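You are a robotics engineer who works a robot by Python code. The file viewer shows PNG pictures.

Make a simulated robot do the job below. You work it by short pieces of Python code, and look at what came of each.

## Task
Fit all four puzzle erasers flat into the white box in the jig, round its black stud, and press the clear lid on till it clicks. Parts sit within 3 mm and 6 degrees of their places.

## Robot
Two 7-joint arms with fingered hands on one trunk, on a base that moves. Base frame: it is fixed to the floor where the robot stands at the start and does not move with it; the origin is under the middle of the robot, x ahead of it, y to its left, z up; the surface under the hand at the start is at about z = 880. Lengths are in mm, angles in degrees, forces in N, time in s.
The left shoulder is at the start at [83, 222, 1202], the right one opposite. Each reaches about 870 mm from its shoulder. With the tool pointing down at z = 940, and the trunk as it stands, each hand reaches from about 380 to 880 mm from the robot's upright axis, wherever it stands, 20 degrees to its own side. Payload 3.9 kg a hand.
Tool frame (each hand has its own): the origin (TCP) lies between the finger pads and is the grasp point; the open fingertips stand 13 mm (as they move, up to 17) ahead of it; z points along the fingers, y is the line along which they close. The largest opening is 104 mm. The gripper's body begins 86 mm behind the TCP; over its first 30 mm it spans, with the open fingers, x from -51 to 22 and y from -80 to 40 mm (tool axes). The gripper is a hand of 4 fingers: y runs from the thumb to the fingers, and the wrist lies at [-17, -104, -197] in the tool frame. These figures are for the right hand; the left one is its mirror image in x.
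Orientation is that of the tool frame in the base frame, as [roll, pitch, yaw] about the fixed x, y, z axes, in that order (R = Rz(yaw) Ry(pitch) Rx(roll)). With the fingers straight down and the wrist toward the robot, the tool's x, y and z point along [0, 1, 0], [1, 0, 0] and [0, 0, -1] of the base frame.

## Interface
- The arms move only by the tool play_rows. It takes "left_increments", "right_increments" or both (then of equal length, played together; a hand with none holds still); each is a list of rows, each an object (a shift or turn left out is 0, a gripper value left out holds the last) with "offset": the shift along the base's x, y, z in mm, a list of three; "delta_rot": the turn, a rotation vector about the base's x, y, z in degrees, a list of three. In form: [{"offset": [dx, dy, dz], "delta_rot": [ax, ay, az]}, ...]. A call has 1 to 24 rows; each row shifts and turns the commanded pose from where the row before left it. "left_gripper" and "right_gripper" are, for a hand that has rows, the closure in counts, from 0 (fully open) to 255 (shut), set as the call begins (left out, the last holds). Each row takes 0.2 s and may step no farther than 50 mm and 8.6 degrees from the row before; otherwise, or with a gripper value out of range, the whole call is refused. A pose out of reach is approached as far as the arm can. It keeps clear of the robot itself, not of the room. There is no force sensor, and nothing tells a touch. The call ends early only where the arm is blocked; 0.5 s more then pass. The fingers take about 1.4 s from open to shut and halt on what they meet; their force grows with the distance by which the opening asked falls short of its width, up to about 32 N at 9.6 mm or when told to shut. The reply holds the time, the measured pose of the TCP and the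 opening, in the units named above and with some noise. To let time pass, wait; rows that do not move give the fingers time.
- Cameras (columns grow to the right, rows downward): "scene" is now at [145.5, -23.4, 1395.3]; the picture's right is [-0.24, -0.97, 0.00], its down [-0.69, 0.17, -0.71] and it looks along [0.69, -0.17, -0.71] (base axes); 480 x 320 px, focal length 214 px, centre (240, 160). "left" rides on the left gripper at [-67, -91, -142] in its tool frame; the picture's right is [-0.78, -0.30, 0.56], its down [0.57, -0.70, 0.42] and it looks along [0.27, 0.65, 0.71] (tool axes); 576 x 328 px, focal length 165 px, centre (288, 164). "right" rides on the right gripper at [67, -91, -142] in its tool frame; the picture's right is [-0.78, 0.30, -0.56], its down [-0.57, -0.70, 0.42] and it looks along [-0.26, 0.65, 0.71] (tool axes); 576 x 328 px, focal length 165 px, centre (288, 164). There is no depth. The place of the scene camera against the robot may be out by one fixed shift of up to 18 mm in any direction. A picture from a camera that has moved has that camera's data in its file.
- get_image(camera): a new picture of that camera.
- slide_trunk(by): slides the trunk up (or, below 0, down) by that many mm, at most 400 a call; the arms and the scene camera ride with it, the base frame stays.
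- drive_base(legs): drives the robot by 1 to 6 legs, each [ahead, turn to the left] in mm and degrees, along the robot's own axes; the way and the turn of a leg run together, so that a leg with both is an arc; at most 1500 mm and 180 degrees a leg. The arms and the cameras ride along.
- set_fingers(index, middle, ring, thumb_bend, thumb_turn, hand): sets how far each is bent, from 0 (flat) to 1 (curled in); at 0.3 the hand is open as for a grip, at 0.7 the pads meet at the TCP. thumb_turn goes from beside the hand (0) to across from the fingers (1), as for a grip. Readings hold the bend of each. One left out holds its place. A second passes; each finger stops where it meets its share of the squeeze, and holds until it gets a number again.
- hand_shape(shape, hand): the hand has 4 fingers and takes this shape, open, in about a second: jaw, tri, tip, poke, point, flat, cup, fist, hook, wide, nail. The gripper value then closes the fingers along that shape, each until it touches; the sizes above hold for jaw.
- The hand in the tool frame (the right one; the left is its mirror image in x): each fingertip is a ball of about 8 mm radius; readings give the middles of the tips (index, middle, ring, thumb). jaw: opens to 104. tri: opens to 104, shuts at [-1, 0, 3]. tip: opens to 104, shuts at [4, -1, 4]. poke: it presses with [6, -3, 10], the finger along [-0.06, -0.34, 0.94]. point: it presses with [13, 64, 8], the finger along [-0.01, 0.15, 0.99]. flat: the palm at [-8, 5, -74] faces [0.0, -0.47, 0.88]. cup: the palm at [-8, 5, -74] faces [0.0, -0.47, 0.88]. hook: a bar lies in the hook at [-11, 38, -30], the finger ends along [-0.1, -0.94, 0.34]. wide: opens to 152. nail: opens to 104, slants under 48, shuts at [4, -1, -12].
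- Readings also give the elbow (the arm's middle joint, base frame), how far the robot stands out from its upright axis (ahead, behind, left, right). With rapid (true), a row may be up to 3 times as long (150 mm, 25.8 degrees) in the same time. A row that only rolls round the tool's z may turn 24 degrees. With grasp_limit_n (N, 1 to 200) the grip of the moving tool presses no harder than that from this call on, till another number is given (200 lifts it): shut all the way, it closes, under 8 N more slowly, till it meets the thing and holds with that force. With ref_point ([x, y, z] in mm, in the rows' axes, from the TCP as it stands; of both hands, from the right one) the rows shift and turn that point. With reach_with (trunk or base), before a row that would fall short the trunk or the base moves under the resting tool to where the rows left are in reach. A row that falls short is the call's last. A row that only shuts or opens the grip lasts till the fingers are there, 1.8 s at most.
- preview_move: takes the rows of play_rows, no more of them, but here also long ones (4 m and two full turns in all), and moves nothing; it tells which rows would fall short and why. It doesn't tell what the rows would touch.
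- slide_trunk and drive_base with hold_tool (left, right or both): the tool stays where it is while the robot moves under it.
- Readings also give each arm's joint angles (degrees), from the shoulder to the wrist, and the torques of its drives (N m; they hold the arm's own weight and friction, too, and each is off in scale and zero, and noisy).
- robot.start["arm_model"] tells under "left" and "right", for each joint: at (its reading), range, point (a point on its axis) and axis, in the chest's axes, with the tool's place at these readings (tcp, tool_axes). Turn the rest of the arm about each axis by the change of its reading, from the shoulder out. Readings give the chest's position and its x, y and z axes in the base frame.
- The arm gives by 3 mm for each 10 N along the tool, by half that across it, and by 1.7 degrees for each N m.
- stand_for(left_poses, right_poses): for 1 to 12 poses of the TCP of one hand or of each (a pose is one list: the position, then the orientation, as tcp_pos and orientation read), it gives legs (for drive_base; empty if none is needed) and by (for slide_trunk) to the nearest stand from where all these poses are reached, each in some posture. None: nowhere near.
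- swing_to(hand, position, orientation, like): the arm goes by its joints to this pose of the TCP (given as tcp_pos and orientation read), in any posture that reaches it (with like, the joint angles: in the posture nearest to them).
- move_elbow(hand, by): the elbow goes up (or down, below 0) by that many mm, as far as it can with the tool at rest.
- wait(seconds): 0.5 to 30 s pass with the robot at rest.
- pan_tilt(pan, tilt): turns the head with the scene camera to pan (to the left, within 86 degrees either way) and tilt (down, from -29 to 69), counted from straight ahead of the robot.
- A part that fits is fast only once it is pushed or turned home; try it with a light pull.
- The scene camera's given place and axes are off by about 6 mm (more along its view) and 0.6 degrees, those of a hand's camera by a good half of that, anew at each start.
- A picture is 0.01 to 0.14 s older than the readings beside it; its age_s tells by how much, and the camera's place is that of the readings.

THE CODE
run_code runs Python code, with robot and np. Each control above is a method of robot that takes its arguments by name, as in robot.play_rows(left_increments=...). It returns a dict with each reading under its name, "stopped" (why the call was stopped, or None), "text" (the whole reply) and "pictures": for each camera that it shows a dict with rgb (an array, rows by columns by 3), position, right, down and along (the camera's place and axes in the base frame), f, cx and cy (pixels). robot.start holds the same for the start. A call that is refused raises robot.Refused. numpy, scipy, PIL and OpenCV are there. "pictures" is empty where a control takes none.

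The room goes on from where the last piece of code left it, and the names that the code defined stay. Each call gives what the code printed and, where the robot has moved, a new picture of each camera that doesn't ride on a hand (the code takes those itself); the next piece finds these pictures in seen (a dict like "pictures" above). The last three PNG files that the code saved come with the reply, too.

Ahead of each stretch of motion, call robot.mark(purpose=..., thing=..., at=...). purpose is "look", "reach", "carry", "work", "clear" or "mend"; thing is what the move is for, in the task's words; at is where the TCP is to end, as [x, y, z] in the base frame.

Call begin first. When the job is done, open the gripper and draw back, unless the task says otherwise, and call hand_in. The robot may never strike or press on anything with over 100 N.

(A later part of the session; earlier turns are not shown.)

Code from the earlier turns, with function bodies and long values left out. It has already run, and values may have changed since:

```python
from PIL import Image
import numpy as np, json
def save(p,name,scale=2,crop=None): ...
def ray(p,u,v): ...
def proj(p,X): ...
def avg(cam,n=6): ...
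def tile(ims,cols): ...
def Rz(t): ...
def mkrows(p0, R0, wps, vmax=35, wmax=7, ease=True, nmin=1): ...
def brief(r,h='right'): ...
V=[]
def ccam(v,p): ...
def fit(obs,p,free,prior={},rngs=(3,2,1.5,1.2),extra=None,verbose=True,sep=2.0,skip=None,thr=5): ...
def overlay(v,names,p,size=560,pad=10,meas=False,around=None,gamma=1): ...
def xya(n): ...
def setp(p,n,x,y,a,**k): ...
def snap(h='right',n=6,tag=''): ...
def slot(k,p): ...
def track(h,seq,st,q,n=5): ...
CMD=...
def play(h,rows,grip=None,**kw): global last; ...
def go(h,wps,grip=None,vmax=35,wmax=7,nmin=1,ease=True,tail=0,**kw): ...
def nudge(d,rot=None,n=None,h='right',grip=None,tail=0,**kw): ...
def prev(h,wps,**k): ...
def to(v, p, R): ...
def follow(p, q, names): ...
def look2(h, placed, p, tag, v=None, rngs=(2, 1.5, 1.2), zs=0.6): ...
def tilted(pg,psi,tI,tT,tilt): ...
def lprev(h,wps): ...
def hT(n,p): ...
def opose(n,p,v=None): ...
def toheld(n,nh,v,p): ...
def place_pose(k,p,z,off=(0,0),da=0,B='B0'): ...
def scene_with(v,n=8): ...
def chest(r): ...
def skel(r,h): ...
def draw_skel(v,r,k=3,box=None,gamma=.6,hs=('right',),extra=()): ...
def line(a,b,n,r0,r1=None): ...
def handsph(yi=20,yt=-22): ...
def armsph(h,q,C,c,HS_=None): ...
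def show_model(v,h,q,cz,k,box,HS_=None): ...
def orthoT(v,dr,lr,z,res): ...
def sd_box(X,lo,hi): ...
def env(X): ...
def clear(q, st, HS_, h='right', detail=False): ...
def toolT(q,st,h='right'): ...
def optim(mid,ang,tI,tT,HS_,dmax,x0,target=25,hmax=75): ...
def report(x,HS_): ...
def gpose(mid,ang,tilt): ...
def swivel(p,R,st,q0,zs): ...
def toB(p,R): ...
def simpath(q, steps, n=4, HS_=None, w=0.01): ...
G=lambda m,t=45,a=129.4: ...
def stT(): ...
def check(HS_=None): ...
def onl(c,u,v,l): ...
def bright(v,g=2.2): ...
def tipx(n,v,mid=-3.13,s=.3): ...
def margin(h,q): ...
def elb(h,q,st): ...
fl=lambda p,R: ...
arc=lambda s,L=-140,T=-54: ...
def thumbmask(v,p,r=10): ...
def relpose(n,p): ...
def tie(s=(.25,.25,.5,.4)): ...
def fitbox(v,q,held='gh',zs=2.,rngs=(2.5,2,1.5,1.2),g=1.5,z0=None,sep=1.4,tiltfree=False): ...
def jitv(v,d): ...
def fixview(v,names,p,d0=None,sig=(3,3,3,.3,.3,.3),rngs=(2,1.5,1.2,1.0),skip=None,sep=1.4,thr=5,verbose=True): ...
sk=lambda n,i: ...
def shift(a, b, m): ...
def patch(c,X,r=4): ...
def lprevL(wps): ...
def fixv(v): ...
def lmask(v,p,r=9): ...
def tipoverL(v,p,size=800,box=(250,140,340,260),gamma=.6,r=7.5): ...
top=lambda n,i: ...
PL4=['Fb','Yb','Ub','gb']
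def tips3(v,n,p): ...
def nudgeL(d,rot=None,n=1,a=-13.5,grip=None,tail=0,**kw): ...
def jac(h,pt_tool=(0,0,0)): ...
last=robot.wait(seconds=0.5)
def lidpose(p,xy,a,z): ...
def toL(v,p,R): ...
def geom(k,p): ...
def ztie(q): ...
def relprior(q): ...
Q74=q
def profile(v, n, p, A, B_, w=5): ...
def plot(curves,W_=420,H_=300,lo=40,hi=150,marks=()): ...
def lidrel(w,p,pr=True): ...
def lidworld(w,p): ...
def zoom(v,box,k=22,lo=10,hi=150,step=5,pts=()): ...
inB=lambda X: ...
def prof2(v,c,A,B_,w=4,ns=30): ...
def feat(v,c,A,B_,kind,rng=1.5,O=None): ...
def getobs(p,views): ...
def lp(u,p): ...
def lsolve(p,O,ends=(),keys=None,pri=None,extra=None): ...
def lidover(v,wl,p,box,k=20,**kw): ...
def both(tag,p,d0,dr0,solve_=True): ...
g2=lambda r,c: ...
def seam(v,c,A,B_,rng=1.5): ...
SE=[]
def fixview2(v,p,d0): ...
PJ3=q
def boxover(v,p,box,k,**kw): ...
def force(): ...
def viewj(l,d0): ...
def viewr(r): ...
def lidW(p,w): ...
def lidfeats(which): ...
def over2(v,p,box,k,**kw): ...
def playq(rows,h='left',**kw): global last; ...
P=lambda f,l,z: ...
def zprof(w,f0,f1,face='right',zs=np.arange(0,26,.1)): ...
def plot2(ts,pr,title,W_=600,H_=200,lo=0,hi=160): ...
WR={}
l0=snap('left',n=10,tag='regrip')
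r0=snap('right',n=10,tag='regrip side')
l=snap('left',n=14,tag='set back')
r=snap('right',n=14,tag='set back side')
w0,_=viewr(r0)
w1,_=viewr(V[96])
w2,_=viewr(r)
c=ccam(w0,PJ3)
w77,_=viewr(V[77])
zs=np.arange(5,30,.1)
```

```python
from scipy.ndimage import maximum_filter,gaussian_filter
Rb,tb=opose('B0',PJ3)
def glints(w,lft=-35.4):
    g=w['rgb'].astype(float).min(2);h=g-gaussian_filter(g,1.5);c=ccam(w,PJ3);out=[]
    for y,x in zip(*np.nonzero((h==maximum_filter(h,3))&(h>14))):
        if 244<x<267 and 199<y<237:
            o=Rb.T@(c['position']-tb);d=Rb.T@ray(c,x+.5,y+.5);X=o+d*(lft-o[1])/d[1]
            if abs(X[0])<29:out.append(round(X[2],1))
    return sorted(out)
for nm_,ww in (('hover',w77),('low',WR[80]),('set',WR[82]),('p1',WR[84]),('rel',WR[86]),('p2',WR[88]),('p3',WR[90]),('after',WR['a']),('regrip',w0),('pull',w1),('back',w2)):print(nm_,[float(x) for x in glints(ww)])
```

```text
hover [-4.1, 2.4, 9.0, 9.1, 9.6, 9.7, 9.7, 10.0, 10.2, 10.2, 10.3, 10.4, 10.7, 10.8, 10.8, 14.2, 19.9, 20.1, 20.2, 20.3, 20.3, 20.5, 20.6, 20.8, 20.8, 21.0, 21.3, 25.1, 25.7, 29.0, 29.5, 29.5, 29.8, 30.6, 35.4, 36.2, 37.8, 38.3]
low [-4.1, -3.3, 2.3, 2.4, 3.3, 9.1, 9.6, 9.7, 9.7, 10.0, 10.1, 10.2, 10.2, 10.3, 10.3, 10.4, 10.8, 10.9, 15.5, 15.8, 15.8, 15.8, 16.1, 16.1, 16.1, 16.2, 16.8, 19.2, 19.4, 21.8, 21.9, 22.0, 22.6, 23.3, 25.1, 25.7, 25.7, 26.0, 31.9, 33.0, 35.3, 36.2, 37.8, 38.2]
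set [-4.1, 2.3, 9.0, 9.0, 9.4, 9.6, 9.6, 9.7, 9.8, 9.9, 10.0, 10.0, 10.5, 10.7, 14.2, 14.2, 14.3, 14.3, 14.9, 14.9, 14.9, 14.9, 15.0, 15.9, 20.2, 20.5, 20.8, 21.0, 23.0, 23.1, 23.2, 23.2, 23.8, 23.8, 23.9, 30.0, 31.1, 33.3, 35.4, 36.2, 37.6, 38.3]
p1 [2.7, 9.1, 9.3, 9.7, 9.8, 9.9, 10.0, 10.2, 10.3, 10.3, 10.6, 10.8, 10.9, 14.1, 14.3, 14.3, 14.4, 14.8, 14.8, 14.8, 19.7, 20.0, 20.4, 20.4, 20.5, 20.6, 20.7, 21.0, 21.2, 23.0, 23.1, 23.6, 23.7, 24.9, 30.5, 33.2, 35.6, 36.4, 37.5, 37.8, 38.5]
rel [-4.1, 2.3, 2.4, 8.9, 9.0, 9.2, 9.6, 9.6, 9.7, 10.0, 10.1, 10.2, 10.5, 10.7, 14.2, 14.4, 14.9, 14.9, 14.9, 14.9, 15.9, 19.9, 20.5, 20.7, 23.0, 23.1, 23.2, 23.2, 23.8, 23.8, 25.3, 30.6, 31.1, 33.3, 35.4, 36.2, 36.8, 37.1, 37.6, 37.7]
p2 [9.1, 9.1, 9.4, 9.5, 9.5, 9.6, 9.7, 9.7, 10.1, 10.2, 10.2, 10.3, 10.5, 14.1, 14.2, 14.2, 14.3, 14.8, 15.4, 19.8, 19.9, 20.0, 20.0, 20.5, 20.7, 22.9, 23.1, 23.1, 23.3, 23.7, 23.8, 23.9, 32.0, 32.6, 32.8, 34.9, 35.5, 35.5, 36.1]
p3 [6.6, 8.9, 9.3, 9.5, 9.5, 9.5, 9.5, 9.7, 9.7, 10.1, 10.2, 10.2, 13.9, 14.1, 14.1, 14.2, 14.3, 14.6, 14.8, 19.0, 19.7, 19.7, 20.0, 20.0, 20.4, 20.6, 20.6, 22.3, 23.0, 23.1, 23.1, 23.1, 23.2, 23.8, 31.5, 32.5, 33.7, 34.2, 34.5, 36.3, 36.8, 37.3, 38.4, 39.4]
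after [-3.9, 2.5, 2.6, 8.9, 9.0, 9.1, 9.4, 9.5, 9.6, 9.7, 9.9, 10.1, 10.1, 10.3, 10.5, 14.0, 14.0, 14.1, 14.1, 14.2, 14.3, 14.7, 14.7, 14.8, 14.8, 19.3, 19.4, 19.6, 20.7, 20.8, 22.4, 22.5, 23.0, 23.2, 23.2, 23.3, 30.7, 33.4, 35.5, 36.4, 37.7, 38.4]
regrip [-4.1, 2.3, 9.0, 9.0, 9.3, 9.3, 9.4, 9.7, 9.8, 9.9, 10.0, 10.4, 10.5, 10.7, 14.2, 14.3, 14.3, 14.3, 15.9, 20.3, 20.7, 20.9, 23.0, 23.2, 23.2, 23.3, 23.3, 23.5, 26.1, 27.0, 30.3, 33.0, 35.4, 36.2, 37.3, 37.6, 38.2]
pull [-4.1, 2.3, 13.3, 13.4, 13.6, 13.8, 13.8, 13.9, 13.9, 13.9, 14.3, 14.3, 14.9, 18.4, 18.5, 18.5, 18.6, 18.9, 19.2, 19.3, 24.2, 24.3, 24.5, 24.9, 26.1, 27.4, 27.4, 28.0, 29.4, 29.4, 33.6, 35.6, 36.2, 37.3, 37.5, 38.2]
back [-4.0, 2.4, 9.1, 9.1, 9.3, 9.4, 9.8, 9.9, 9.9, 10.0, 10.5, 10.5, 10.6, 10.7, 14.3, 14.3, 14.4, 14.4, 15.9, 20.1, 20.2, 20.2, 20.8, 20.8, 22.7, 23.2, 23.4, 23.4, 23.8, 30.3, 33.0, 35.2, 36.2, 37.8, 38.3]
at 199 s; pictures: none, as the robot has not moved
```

```python
robot.mark(purpose='work',thing='clear lid',at=[396.5,-103,916])
playq([dict(offset=[0,0,float(z)]) for z in (0,0,3,8,7)],left_gripper=98)
d=np.array([391.79,-104.86,0])+Rz(-12.9)@np.array([5,2.5,0])-CMD['left'][0];d[2]=0
playq([dict(offset=[float(x) for x in d/5])]*5,left_gripper=250);print(last['left_fingertips'])
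z0=CMD['left'][0][2];steps=[3,3,4,4,4,4,4,3];steps=np.array(steps)*(z0-894)/sum(steps)
playq([dict(offset=[0,0,-float(s)]) for s in steps]+[dict(offset=[0,0,0])]*2);F=force();print(last['left_fingertips'])
l=snap('left',n=14,tag='press4');r=snap('right',n=14,tag='press4 side')
Image.fromarray(tile([zoom(r,(233,192,279,258),14),zoom(l,(260,155,350,245),10,lo=20,hi=140)],2)).save('o1.png')
w,_=viewr(r);print([float(x) for x in glints(w)])
Image.fromarray(tile([plot2(*zprof(ww,f0,f1,face),'%s %d'%(face,f0)) for ww in (w2,w) for f0,f1,face in ((-24,-3,'right'),(3,24,'right'),(-33,-22,'far'))],3)).save('o2.png')
```

```text
t 201.0 stopped None tcp [391.6, -103.6, 923.2] ori [178.7, 0.0, 78.1] psi -11.90 open 64.1 tips [-9.9, 38.7, 4.5] [0.8, -41.2, 3.6] bend [0.46, 0.45, 0.95, 0.45, 1.0]
   q [21.9, 5.3, -67.1, 99.1, -13.3, -85.8, 66.8] tq [8.1, -7.33, 4.18, 7.85, -1.0, 0.23, 0.22] elbow [172.7, 251.5, 1045.8] chest [-33.1, 52.9, 1311.6] base [-34.8, 51.3, -4.4]
   cmd [ 391.1  -104.6   923.09]
t 202.5 stopped None tcp [396.7, -102.2, 922.7] ori [178.7, -0.1, 78.1] psi -11.90 open 29.0 tips [-8.6, 20.3, 4.7] [0.3, -25.4, 3.0] bend [0.61, 0.61, 0.95, 0.57, 1.0]
   q [22.3, 5.3, -66.5, 98.6, -12.9, -85.3, 66.4] tq [8.3, -6.84, 3.87, 7.2, -1.02, 0.36, 0.25] elbow [173.3, 255.3, 1047.8] chest [-33.0, 52.9, 1311.6] base [-34.8, 51.3, -4.4]
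   cmd [ 397.22 -103.54  923.09]
[[-8.6, 20.3, 4.7], [10.3, 19.8, 4.2], [30.2, -7.1, -54.2], [0.3, -25.4, 3.0]]
t 205.2 stopped None tcp [394.2, -103.9, 918.2] ori [178.4, 0.8, 77.8] psi -12.18 open 2.3 tips [-8.1, 8.9, 4.1] [0.7, -10.1, 2.2] bend [0.69, 0.69, 0.95, 0.69, 1.0]
   q [22.4, 5.6, -66.8, 97.3, -12.5, -83.3, 67.2] tq [-3.55, 4.0, -1.39, -6.21, 3.96, -0.29, 0.13] elbow [176.7, 257.2, 1045.8] chest [-38.9, 56.5, 1311.6] base [-34.8, 51.3, -4.4]
   cmd [ 397.22 -103.54  894.  ]
force on hand ~ [-6.5  6.9 40.3] lag [-3.  -0.4 24.2]
[[-8.1, 8.9, 4.1], [11.1, 8.7, 4.1], [30.2, -7.1, -54.2], [0.7, -10.1, 2.2]]
view 99 press4 [ 288.6 -147.  1059.2] [ 394.2 -103.9  918.2]
   settled tcp [ 394.91 -103.15  918.4 ] [178.52   0.75  77.87]
view 100 press4 side [ 408.6 -383.1 1002.6] [ 368.2 -209.   964.6]
   settled tcp [ 367.24 -210.    965.52] [ 164.6    42.94 -121.45]
jit [ 2.77 -2.63 -0.5   0.04  0.03 -0.05] sd [0.29 0.55 0.39 0.12 0.1  0.12] 115 rms 0.19 cost 14.3
[6.0, 9.0, 9.1, 9.6, 9.7, 9.7, 9.8, 9.9, 10.1, 10.3, 10.3, 10.8, 14.1, 14.2, 14.4, 14.7, 14.9, 15.0, 15.7, 19.9, 20.1, 20.2, 20.4, 23.0, 23.1, 23.1, 23.6, 23.8, 23.9, 32.5, 32.8, 33.3, 35.0, 35.7, 36.0, 36.5, 39.1, 39.4, 39.5, 40.1, 40.5]
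at 205 s; pictures: scene, o1.png, o2.png
```

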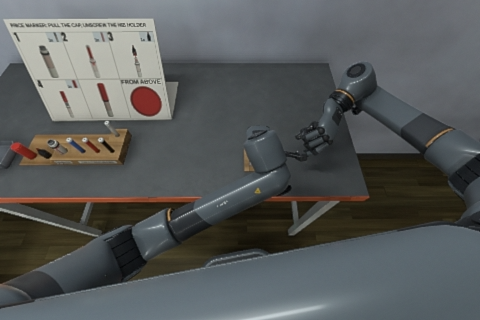

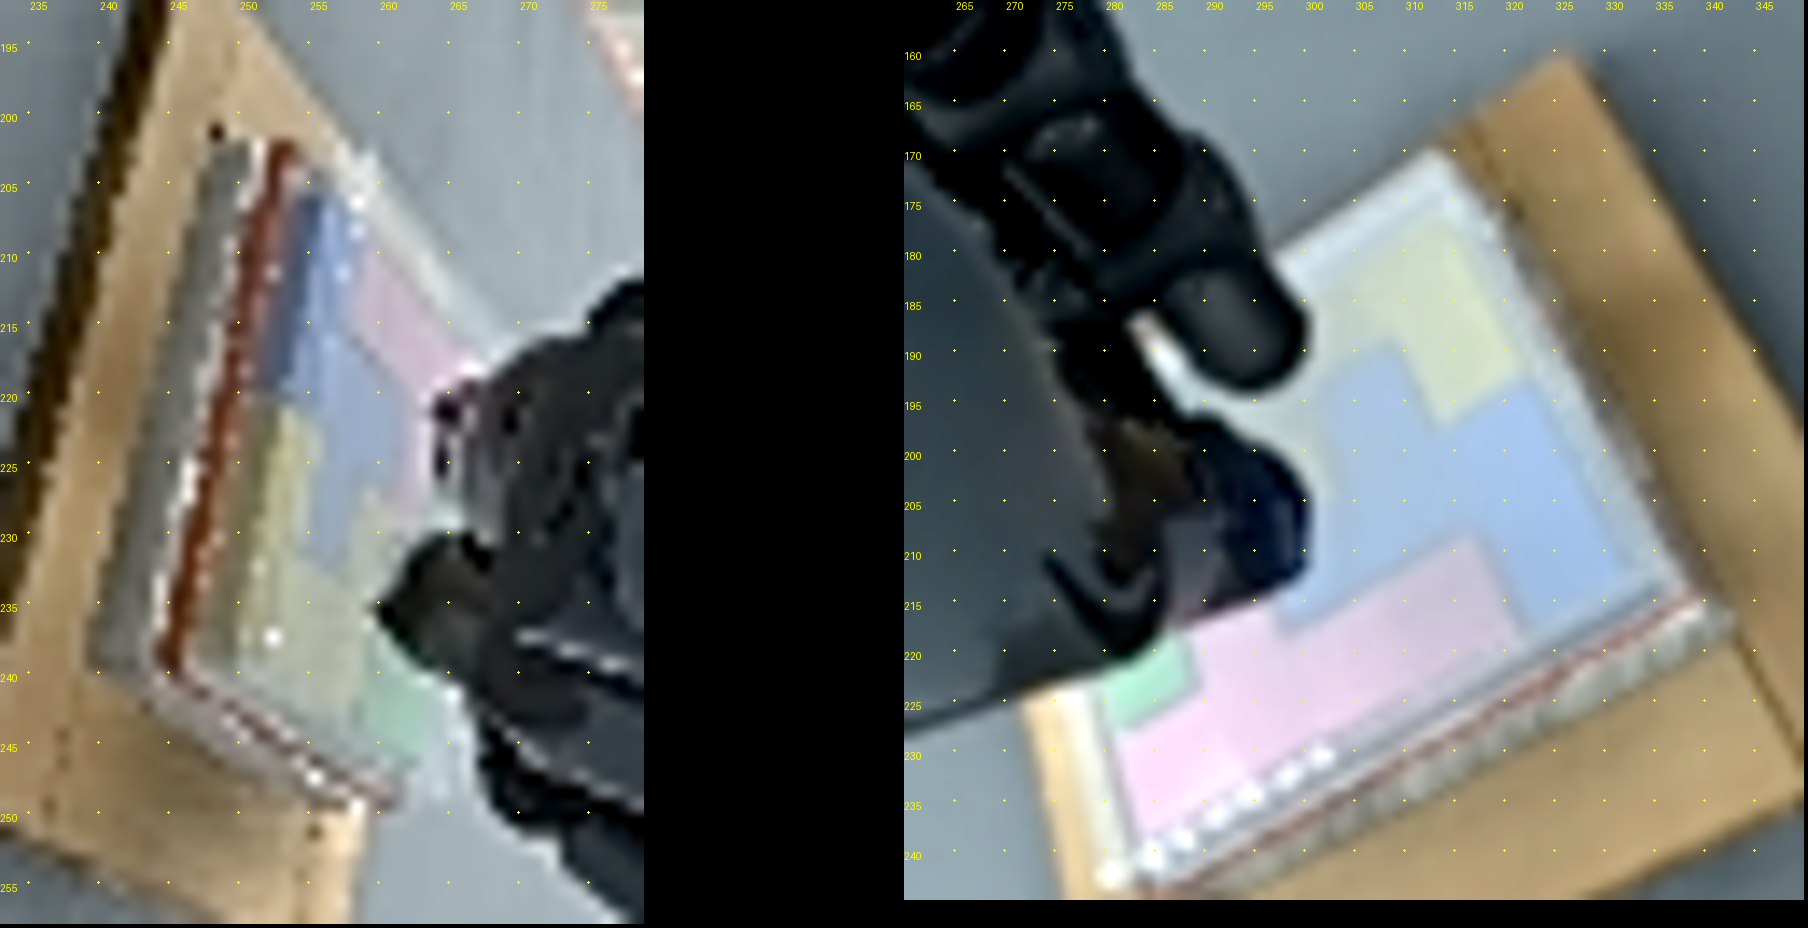

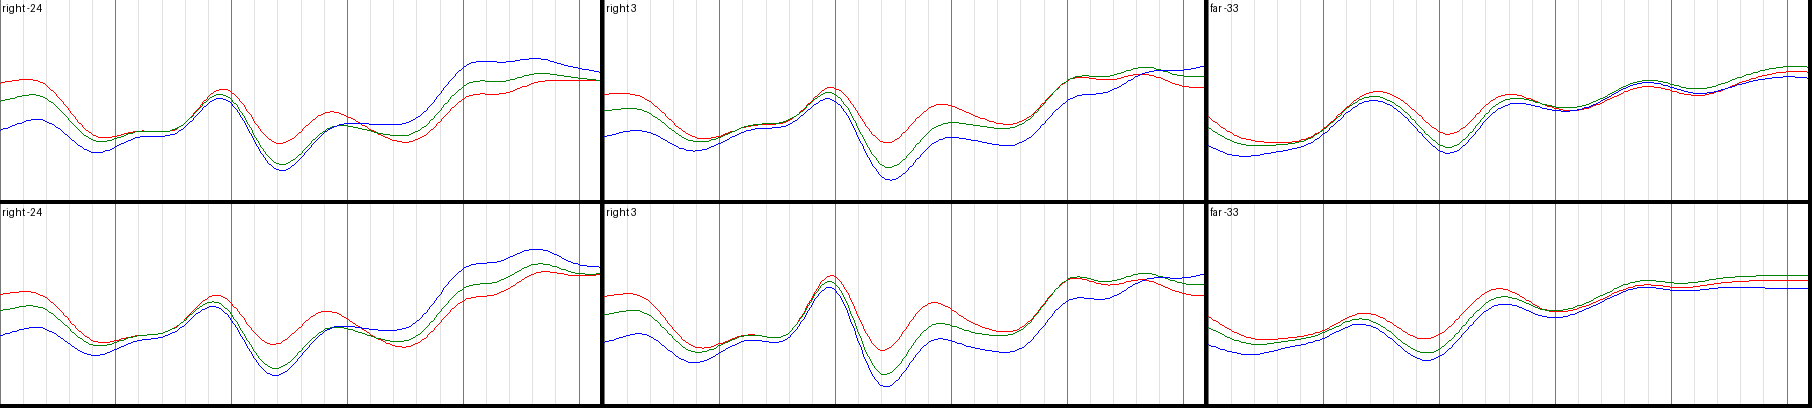

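```python
robot.mark(purpose='clear',thing='clear lid',at=[410,-25,1000])
playq([dict(offset=[0,0,float(z)]) for z in (6,9,11,12)])
pl,Rl=CMD['left'];pr_,Rr=CMD['right']
rl=mkrows(pl,Rl,[(pl+[3,15,35],Rl),(np.array([410,-25,1000.]),Rl)],vmax=18,nmin=6)
n=len(rl);wts=np.array([np.linalg.norm(x['offset']) for x in rl]);wts/=wts.sum()
dr_=Rz(-13.6)@np.array([0,-15,40.]);rr=[dict(offset=[float(x) for x in dr_*w_]) for w_ in wts]
last=robot.play_rows(left_increments=rl,right_increments=rr,left_gripper=0,right_gripper=0)
CMD['left'][0]=np.array([410,-25,1000.]);CMD['right'][0]=pr_+dr_
brief(last,'left');brief(last,'right')
l=snap('left',n=14,tag='final');r=snap('right',n=14,tag='final side')
save(l,'o1.png',2)
Image.fromarray(tile([overlay(l,['B0','J0'],PJ3,900,pad=2,gamma=.8),overlay(r,['B0','J0'],PJ3,900,pad=2,gamma=.8)],2)).save('o2.png')
S16=avg('scene',10);save(S16,'o3.png',3)
```

```text
t 206.7 stopped None tcp [396.5, -104.1, 931.6] ori [178.7, 0.0, 78.1] psi -11.90 open 1.8 tips [-8.1, 8.9, 4.1] [-0.1, -8.3, 2.8] bend [0.69, 0.69, 0.95, 0.7, 1.0]
   q [22.7, 5.0, -66.2, 99.5, -12.6, -86.5, 65.9] tq [8.66, -6.33, 4.07, 7.02, -1.01, 0.44, 0.28] elbow [176.7, 251.6, 1048.2] chest [-33.7, 54.2, 1312.8] base [-34.8, 51.3, -4.4]
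   cmd [ 397.22 -103.54  932.  ]
t 208.7 stopped None tcp [408.7, -24.1, 1002.2] ori [178.7, 0.1, 78.1] psi -11.90 open 96.2 tips [-12.4, 57.1, 3.6] [-0.1, -60.4, 0.8] bend [0.31, 0.3, 0.95, 0.35, 0.98]
   q [24.2, 17.9, -60.1, 119.4, -3.8, -95.1, 61.5] tq [8.73, -2.71, 5.55, 7.37, -0.93, 0.38, 0.25] elbow [198.2, 316.1, 1062.8] chest [-34.0, 54.4, 1312.5] base [-34.8, 51.3, -4.4]
t 208.7 stopped None tcp [367.1, -225.9, 1003.9] ori [164.1, 42.9, -121.7] psi 159.27 open 98.7 tips [11.3, 57.7, 3.1] [0.1, -59.9, 0.7] bend [0.32, 0.93, 0.95, 0.3, 0.98]
   q [21.2, 62.5, -33.8, 76.5, -56.0, 105.5, 13.6] tq [9.8, 11.43, 8.0, 2.97, 1.3, 0.61, 0.03] elbow [112.2, -422.3, 1189.1] chest [-34.0, 54.4, 1312.5] base [-34.8, 51.3, -4.4]
view 101 final [ 303.8  -71.4 1143.5] [ 408.7  -24.1 1002.2]
   settled tcp [ 409.49  -24.87 1003.13] [178.84  -0.06  78.18]
view 102 final side [ 410.  -401.3 1039.2] [ 367.1 -225.9 1003.9]
   settled tcp [ 368.72 -228.02 1002.89] [ 164.12   42.94 -121.87]
at 224 s; pictures: scene, o1.png, o2.png, o3.png
```

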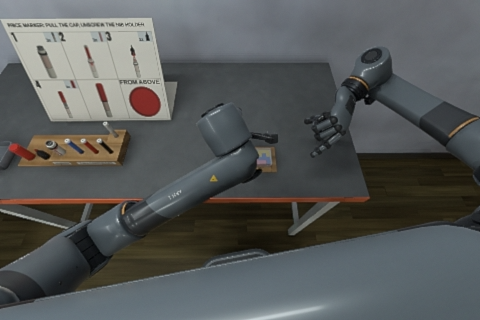

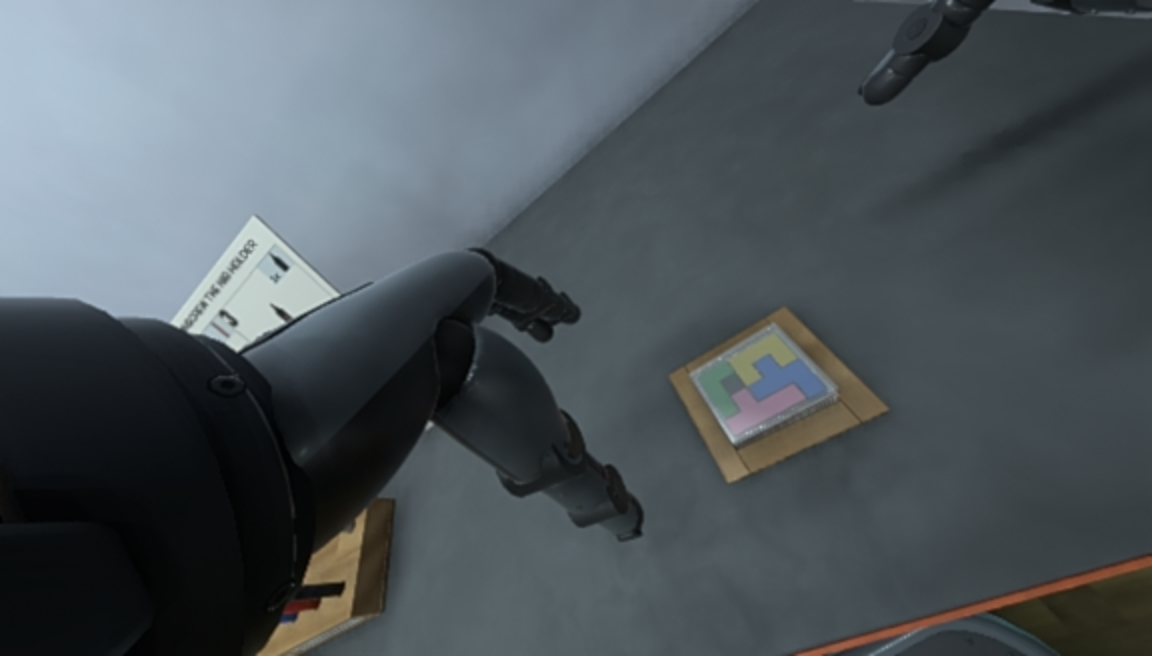

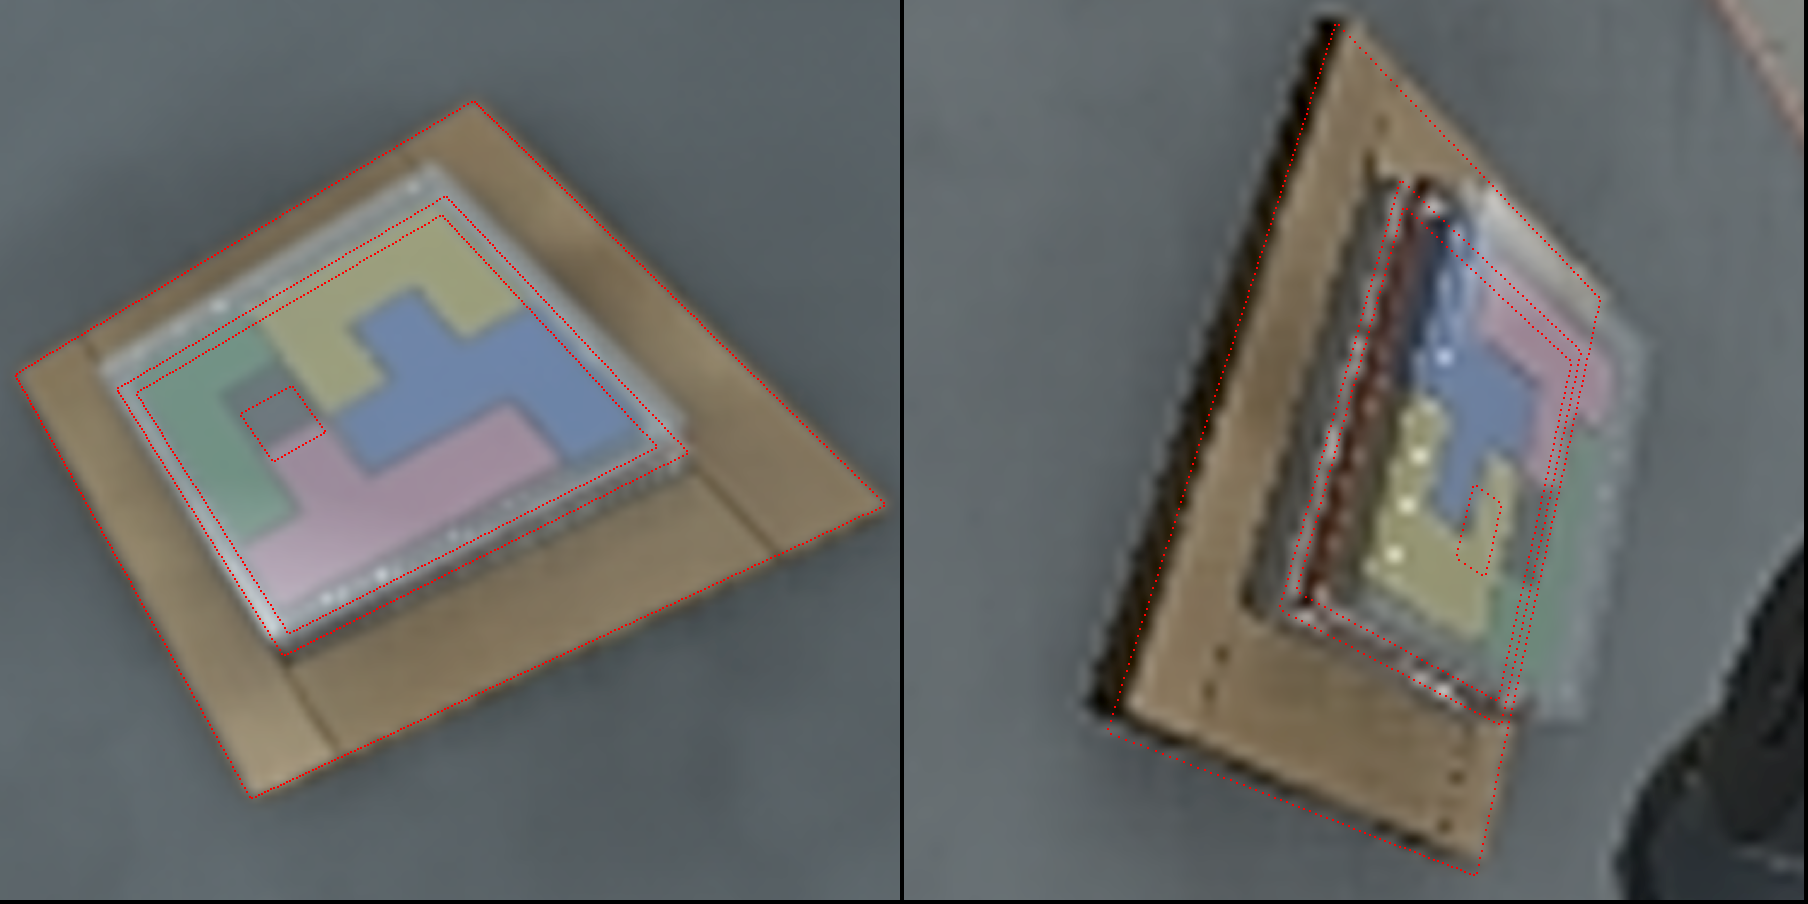

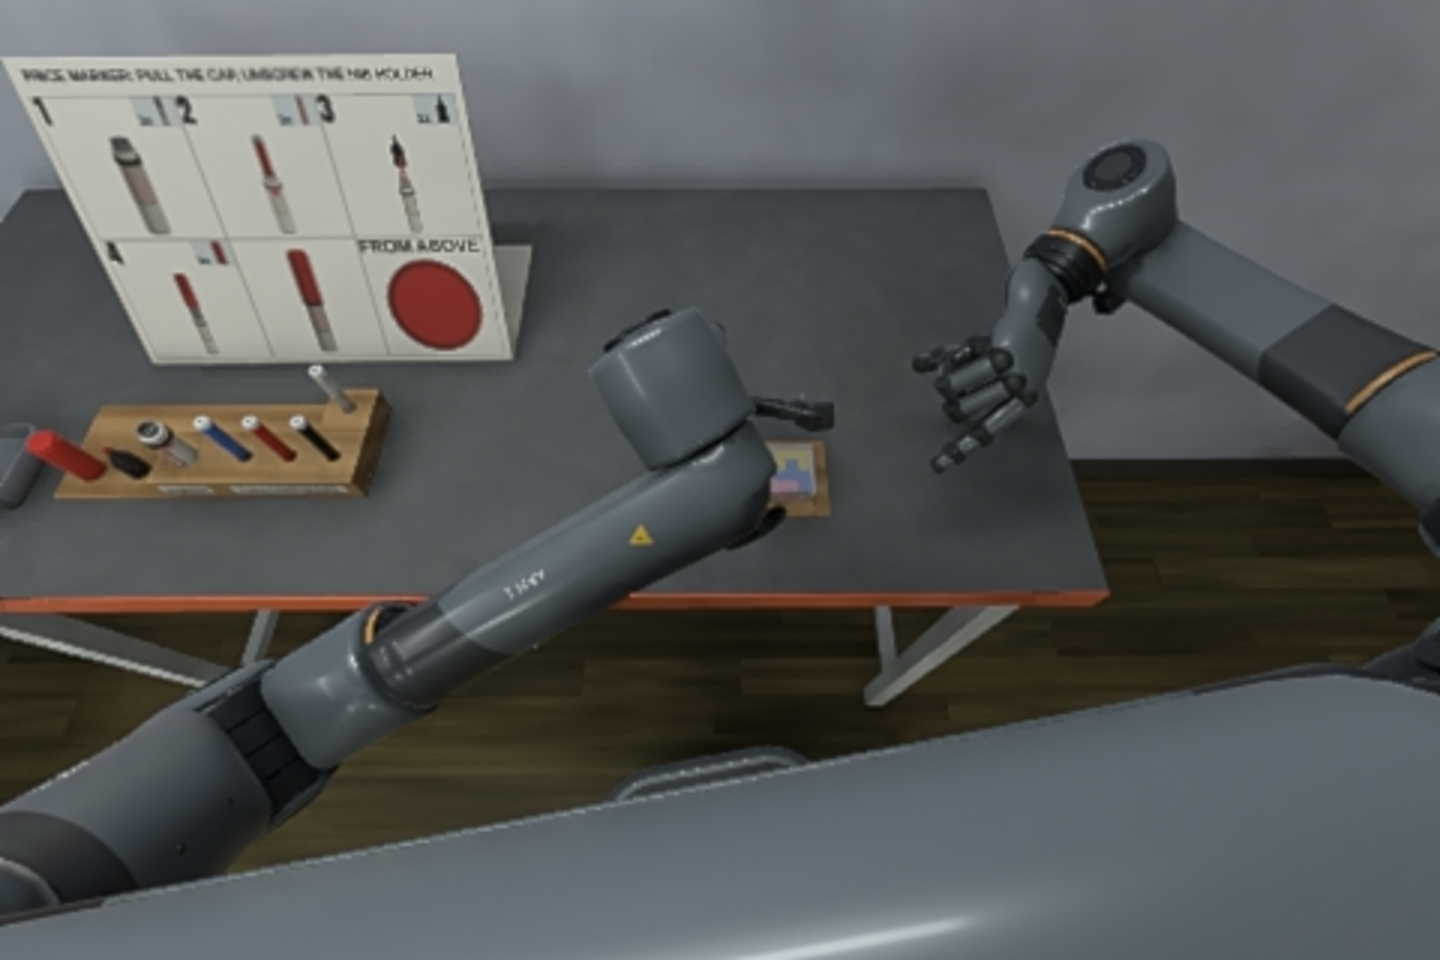

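```python
l=snap('left',n=14,tag='final2');l['mask']=np.zeros((328,576),'uint8')
_,d=fixview(bright(l,1.5),['B0','J0']+PL4,PJ3,[0]*6,skip=lambda n,i:n!='J0',rngs=(2,1.5,1.2,1));wl=jitv(l,d)
q=dict(PJ3);q.update(la=28.9,lb=35.1,lh=12.4);Rb,tb=opose('B0',q);setp(q,'L1',tb[0],tb[1],q['B0.a'],z=q['B0.z']+10.5)
q=fit([(bright(wl,1.5),['L1'])],q,xya('L1'),{},rngs=(1.5,1.2,1),thr=3,skip=top,sep=0)
print('lid against box (far,left,up,yaw)',relpose('L1',q).round(2))
c=ccam(wl,q);print('seam shifts since the lid-off picture, px',np.round([seam(l,c,A,B_)[2] for A,B_ in SE],2))
print('erasers against their slots before the lid',{n:(relpose(n,Q74)-[*slot(n[0],Q74),0]).round(1).tolist() for n in PL4})
Image.fromarray(tile([overlay(wl,['L1'],q,850,pad=8,gamma=.8),overlay(wl,PL4,q,850,pad=11,gamma=.8)],2)).save('o1.png')
```

```text
view 103 final2 [ 303.8  -71.4 1143.5] [ 408.7  -24.1 1002.2]
   settled tcp [ 409.5   -24.88 1003.1 ] [178.84  -0.06  78.18]
jit [0.76 0.54 0.6  0.01 0.41 0.09] sd [0.37 0.49 0.4  0.22 0.17 0.07] 280 rms 0.11 cost 13.6
L1.x=390.90(0.06) L1.y=-103.13(0.06) L1.a=-12.21(0.14)
rms [(192, 0.35)]
lid against box (far,left,up,yaw) [-0.41  0.14 10.5   0.67]
seam shifts since the lid-off picture, px [-0.89 -0.09 -0.06 -0.94 -1.07 -0.98 -0.06 -0.01  0.08]
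erasers against their slots before the lid {'Fb': [-0.3, -0.3, 2.5, 0.2], 'Yb': [-0.2, 0.0, 2.5, 1.0], 'Ub': [-0.4, 0.4, 2.5, 0.2], 'gb': [-0.3, 0.2, 2.5, -0.1]}
at 232 s; pictures: o1.png
```

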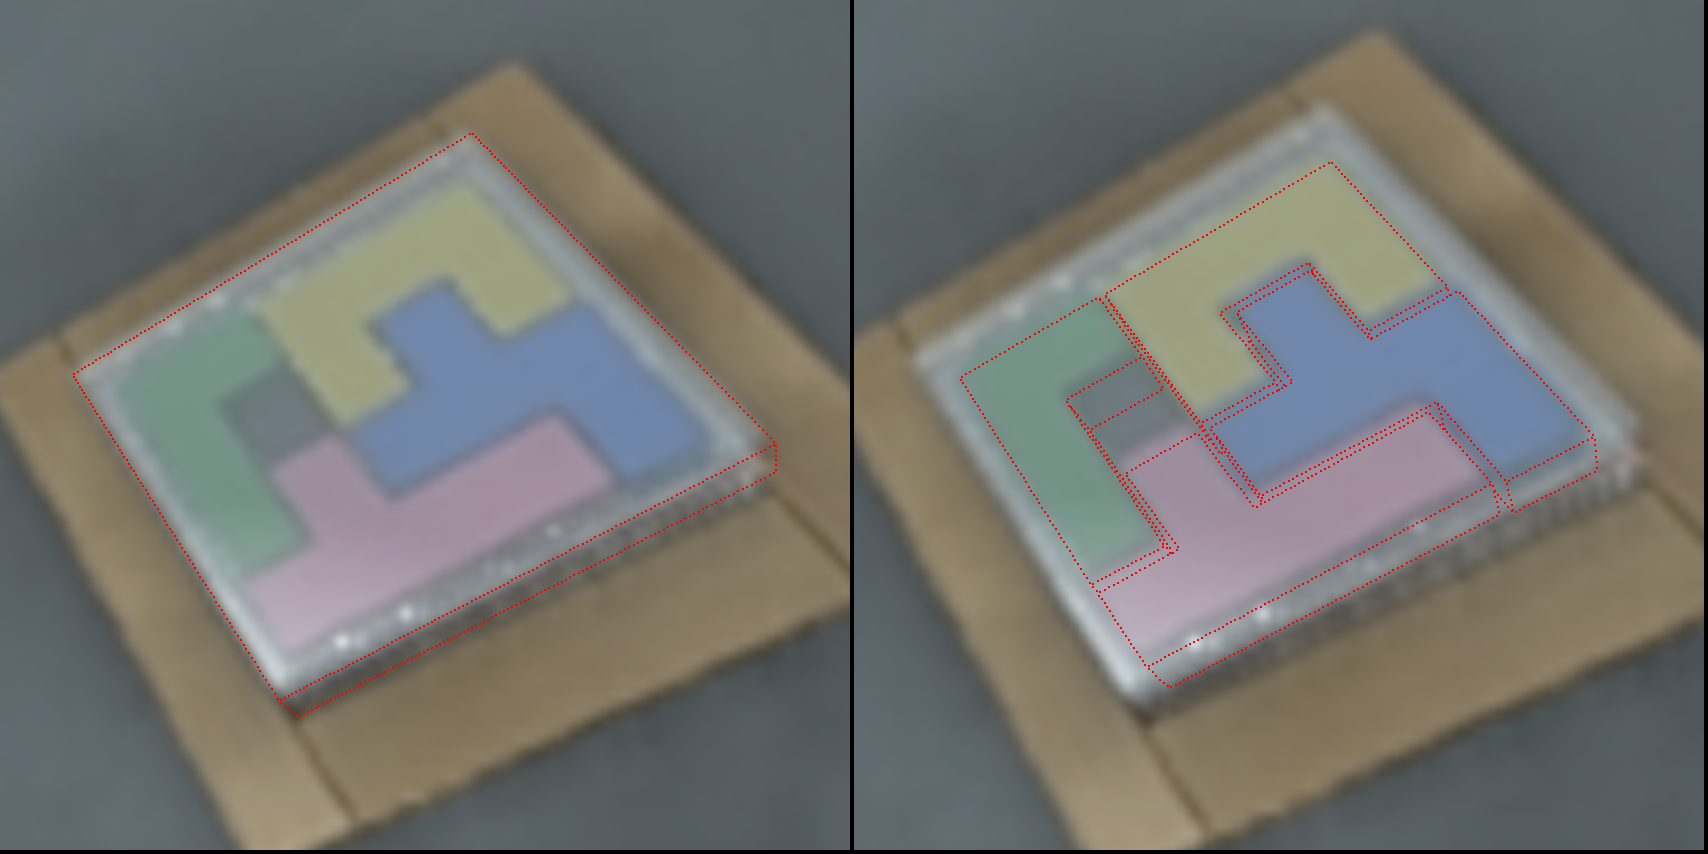

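Request:
hand_in()

```text
Handed in.
```

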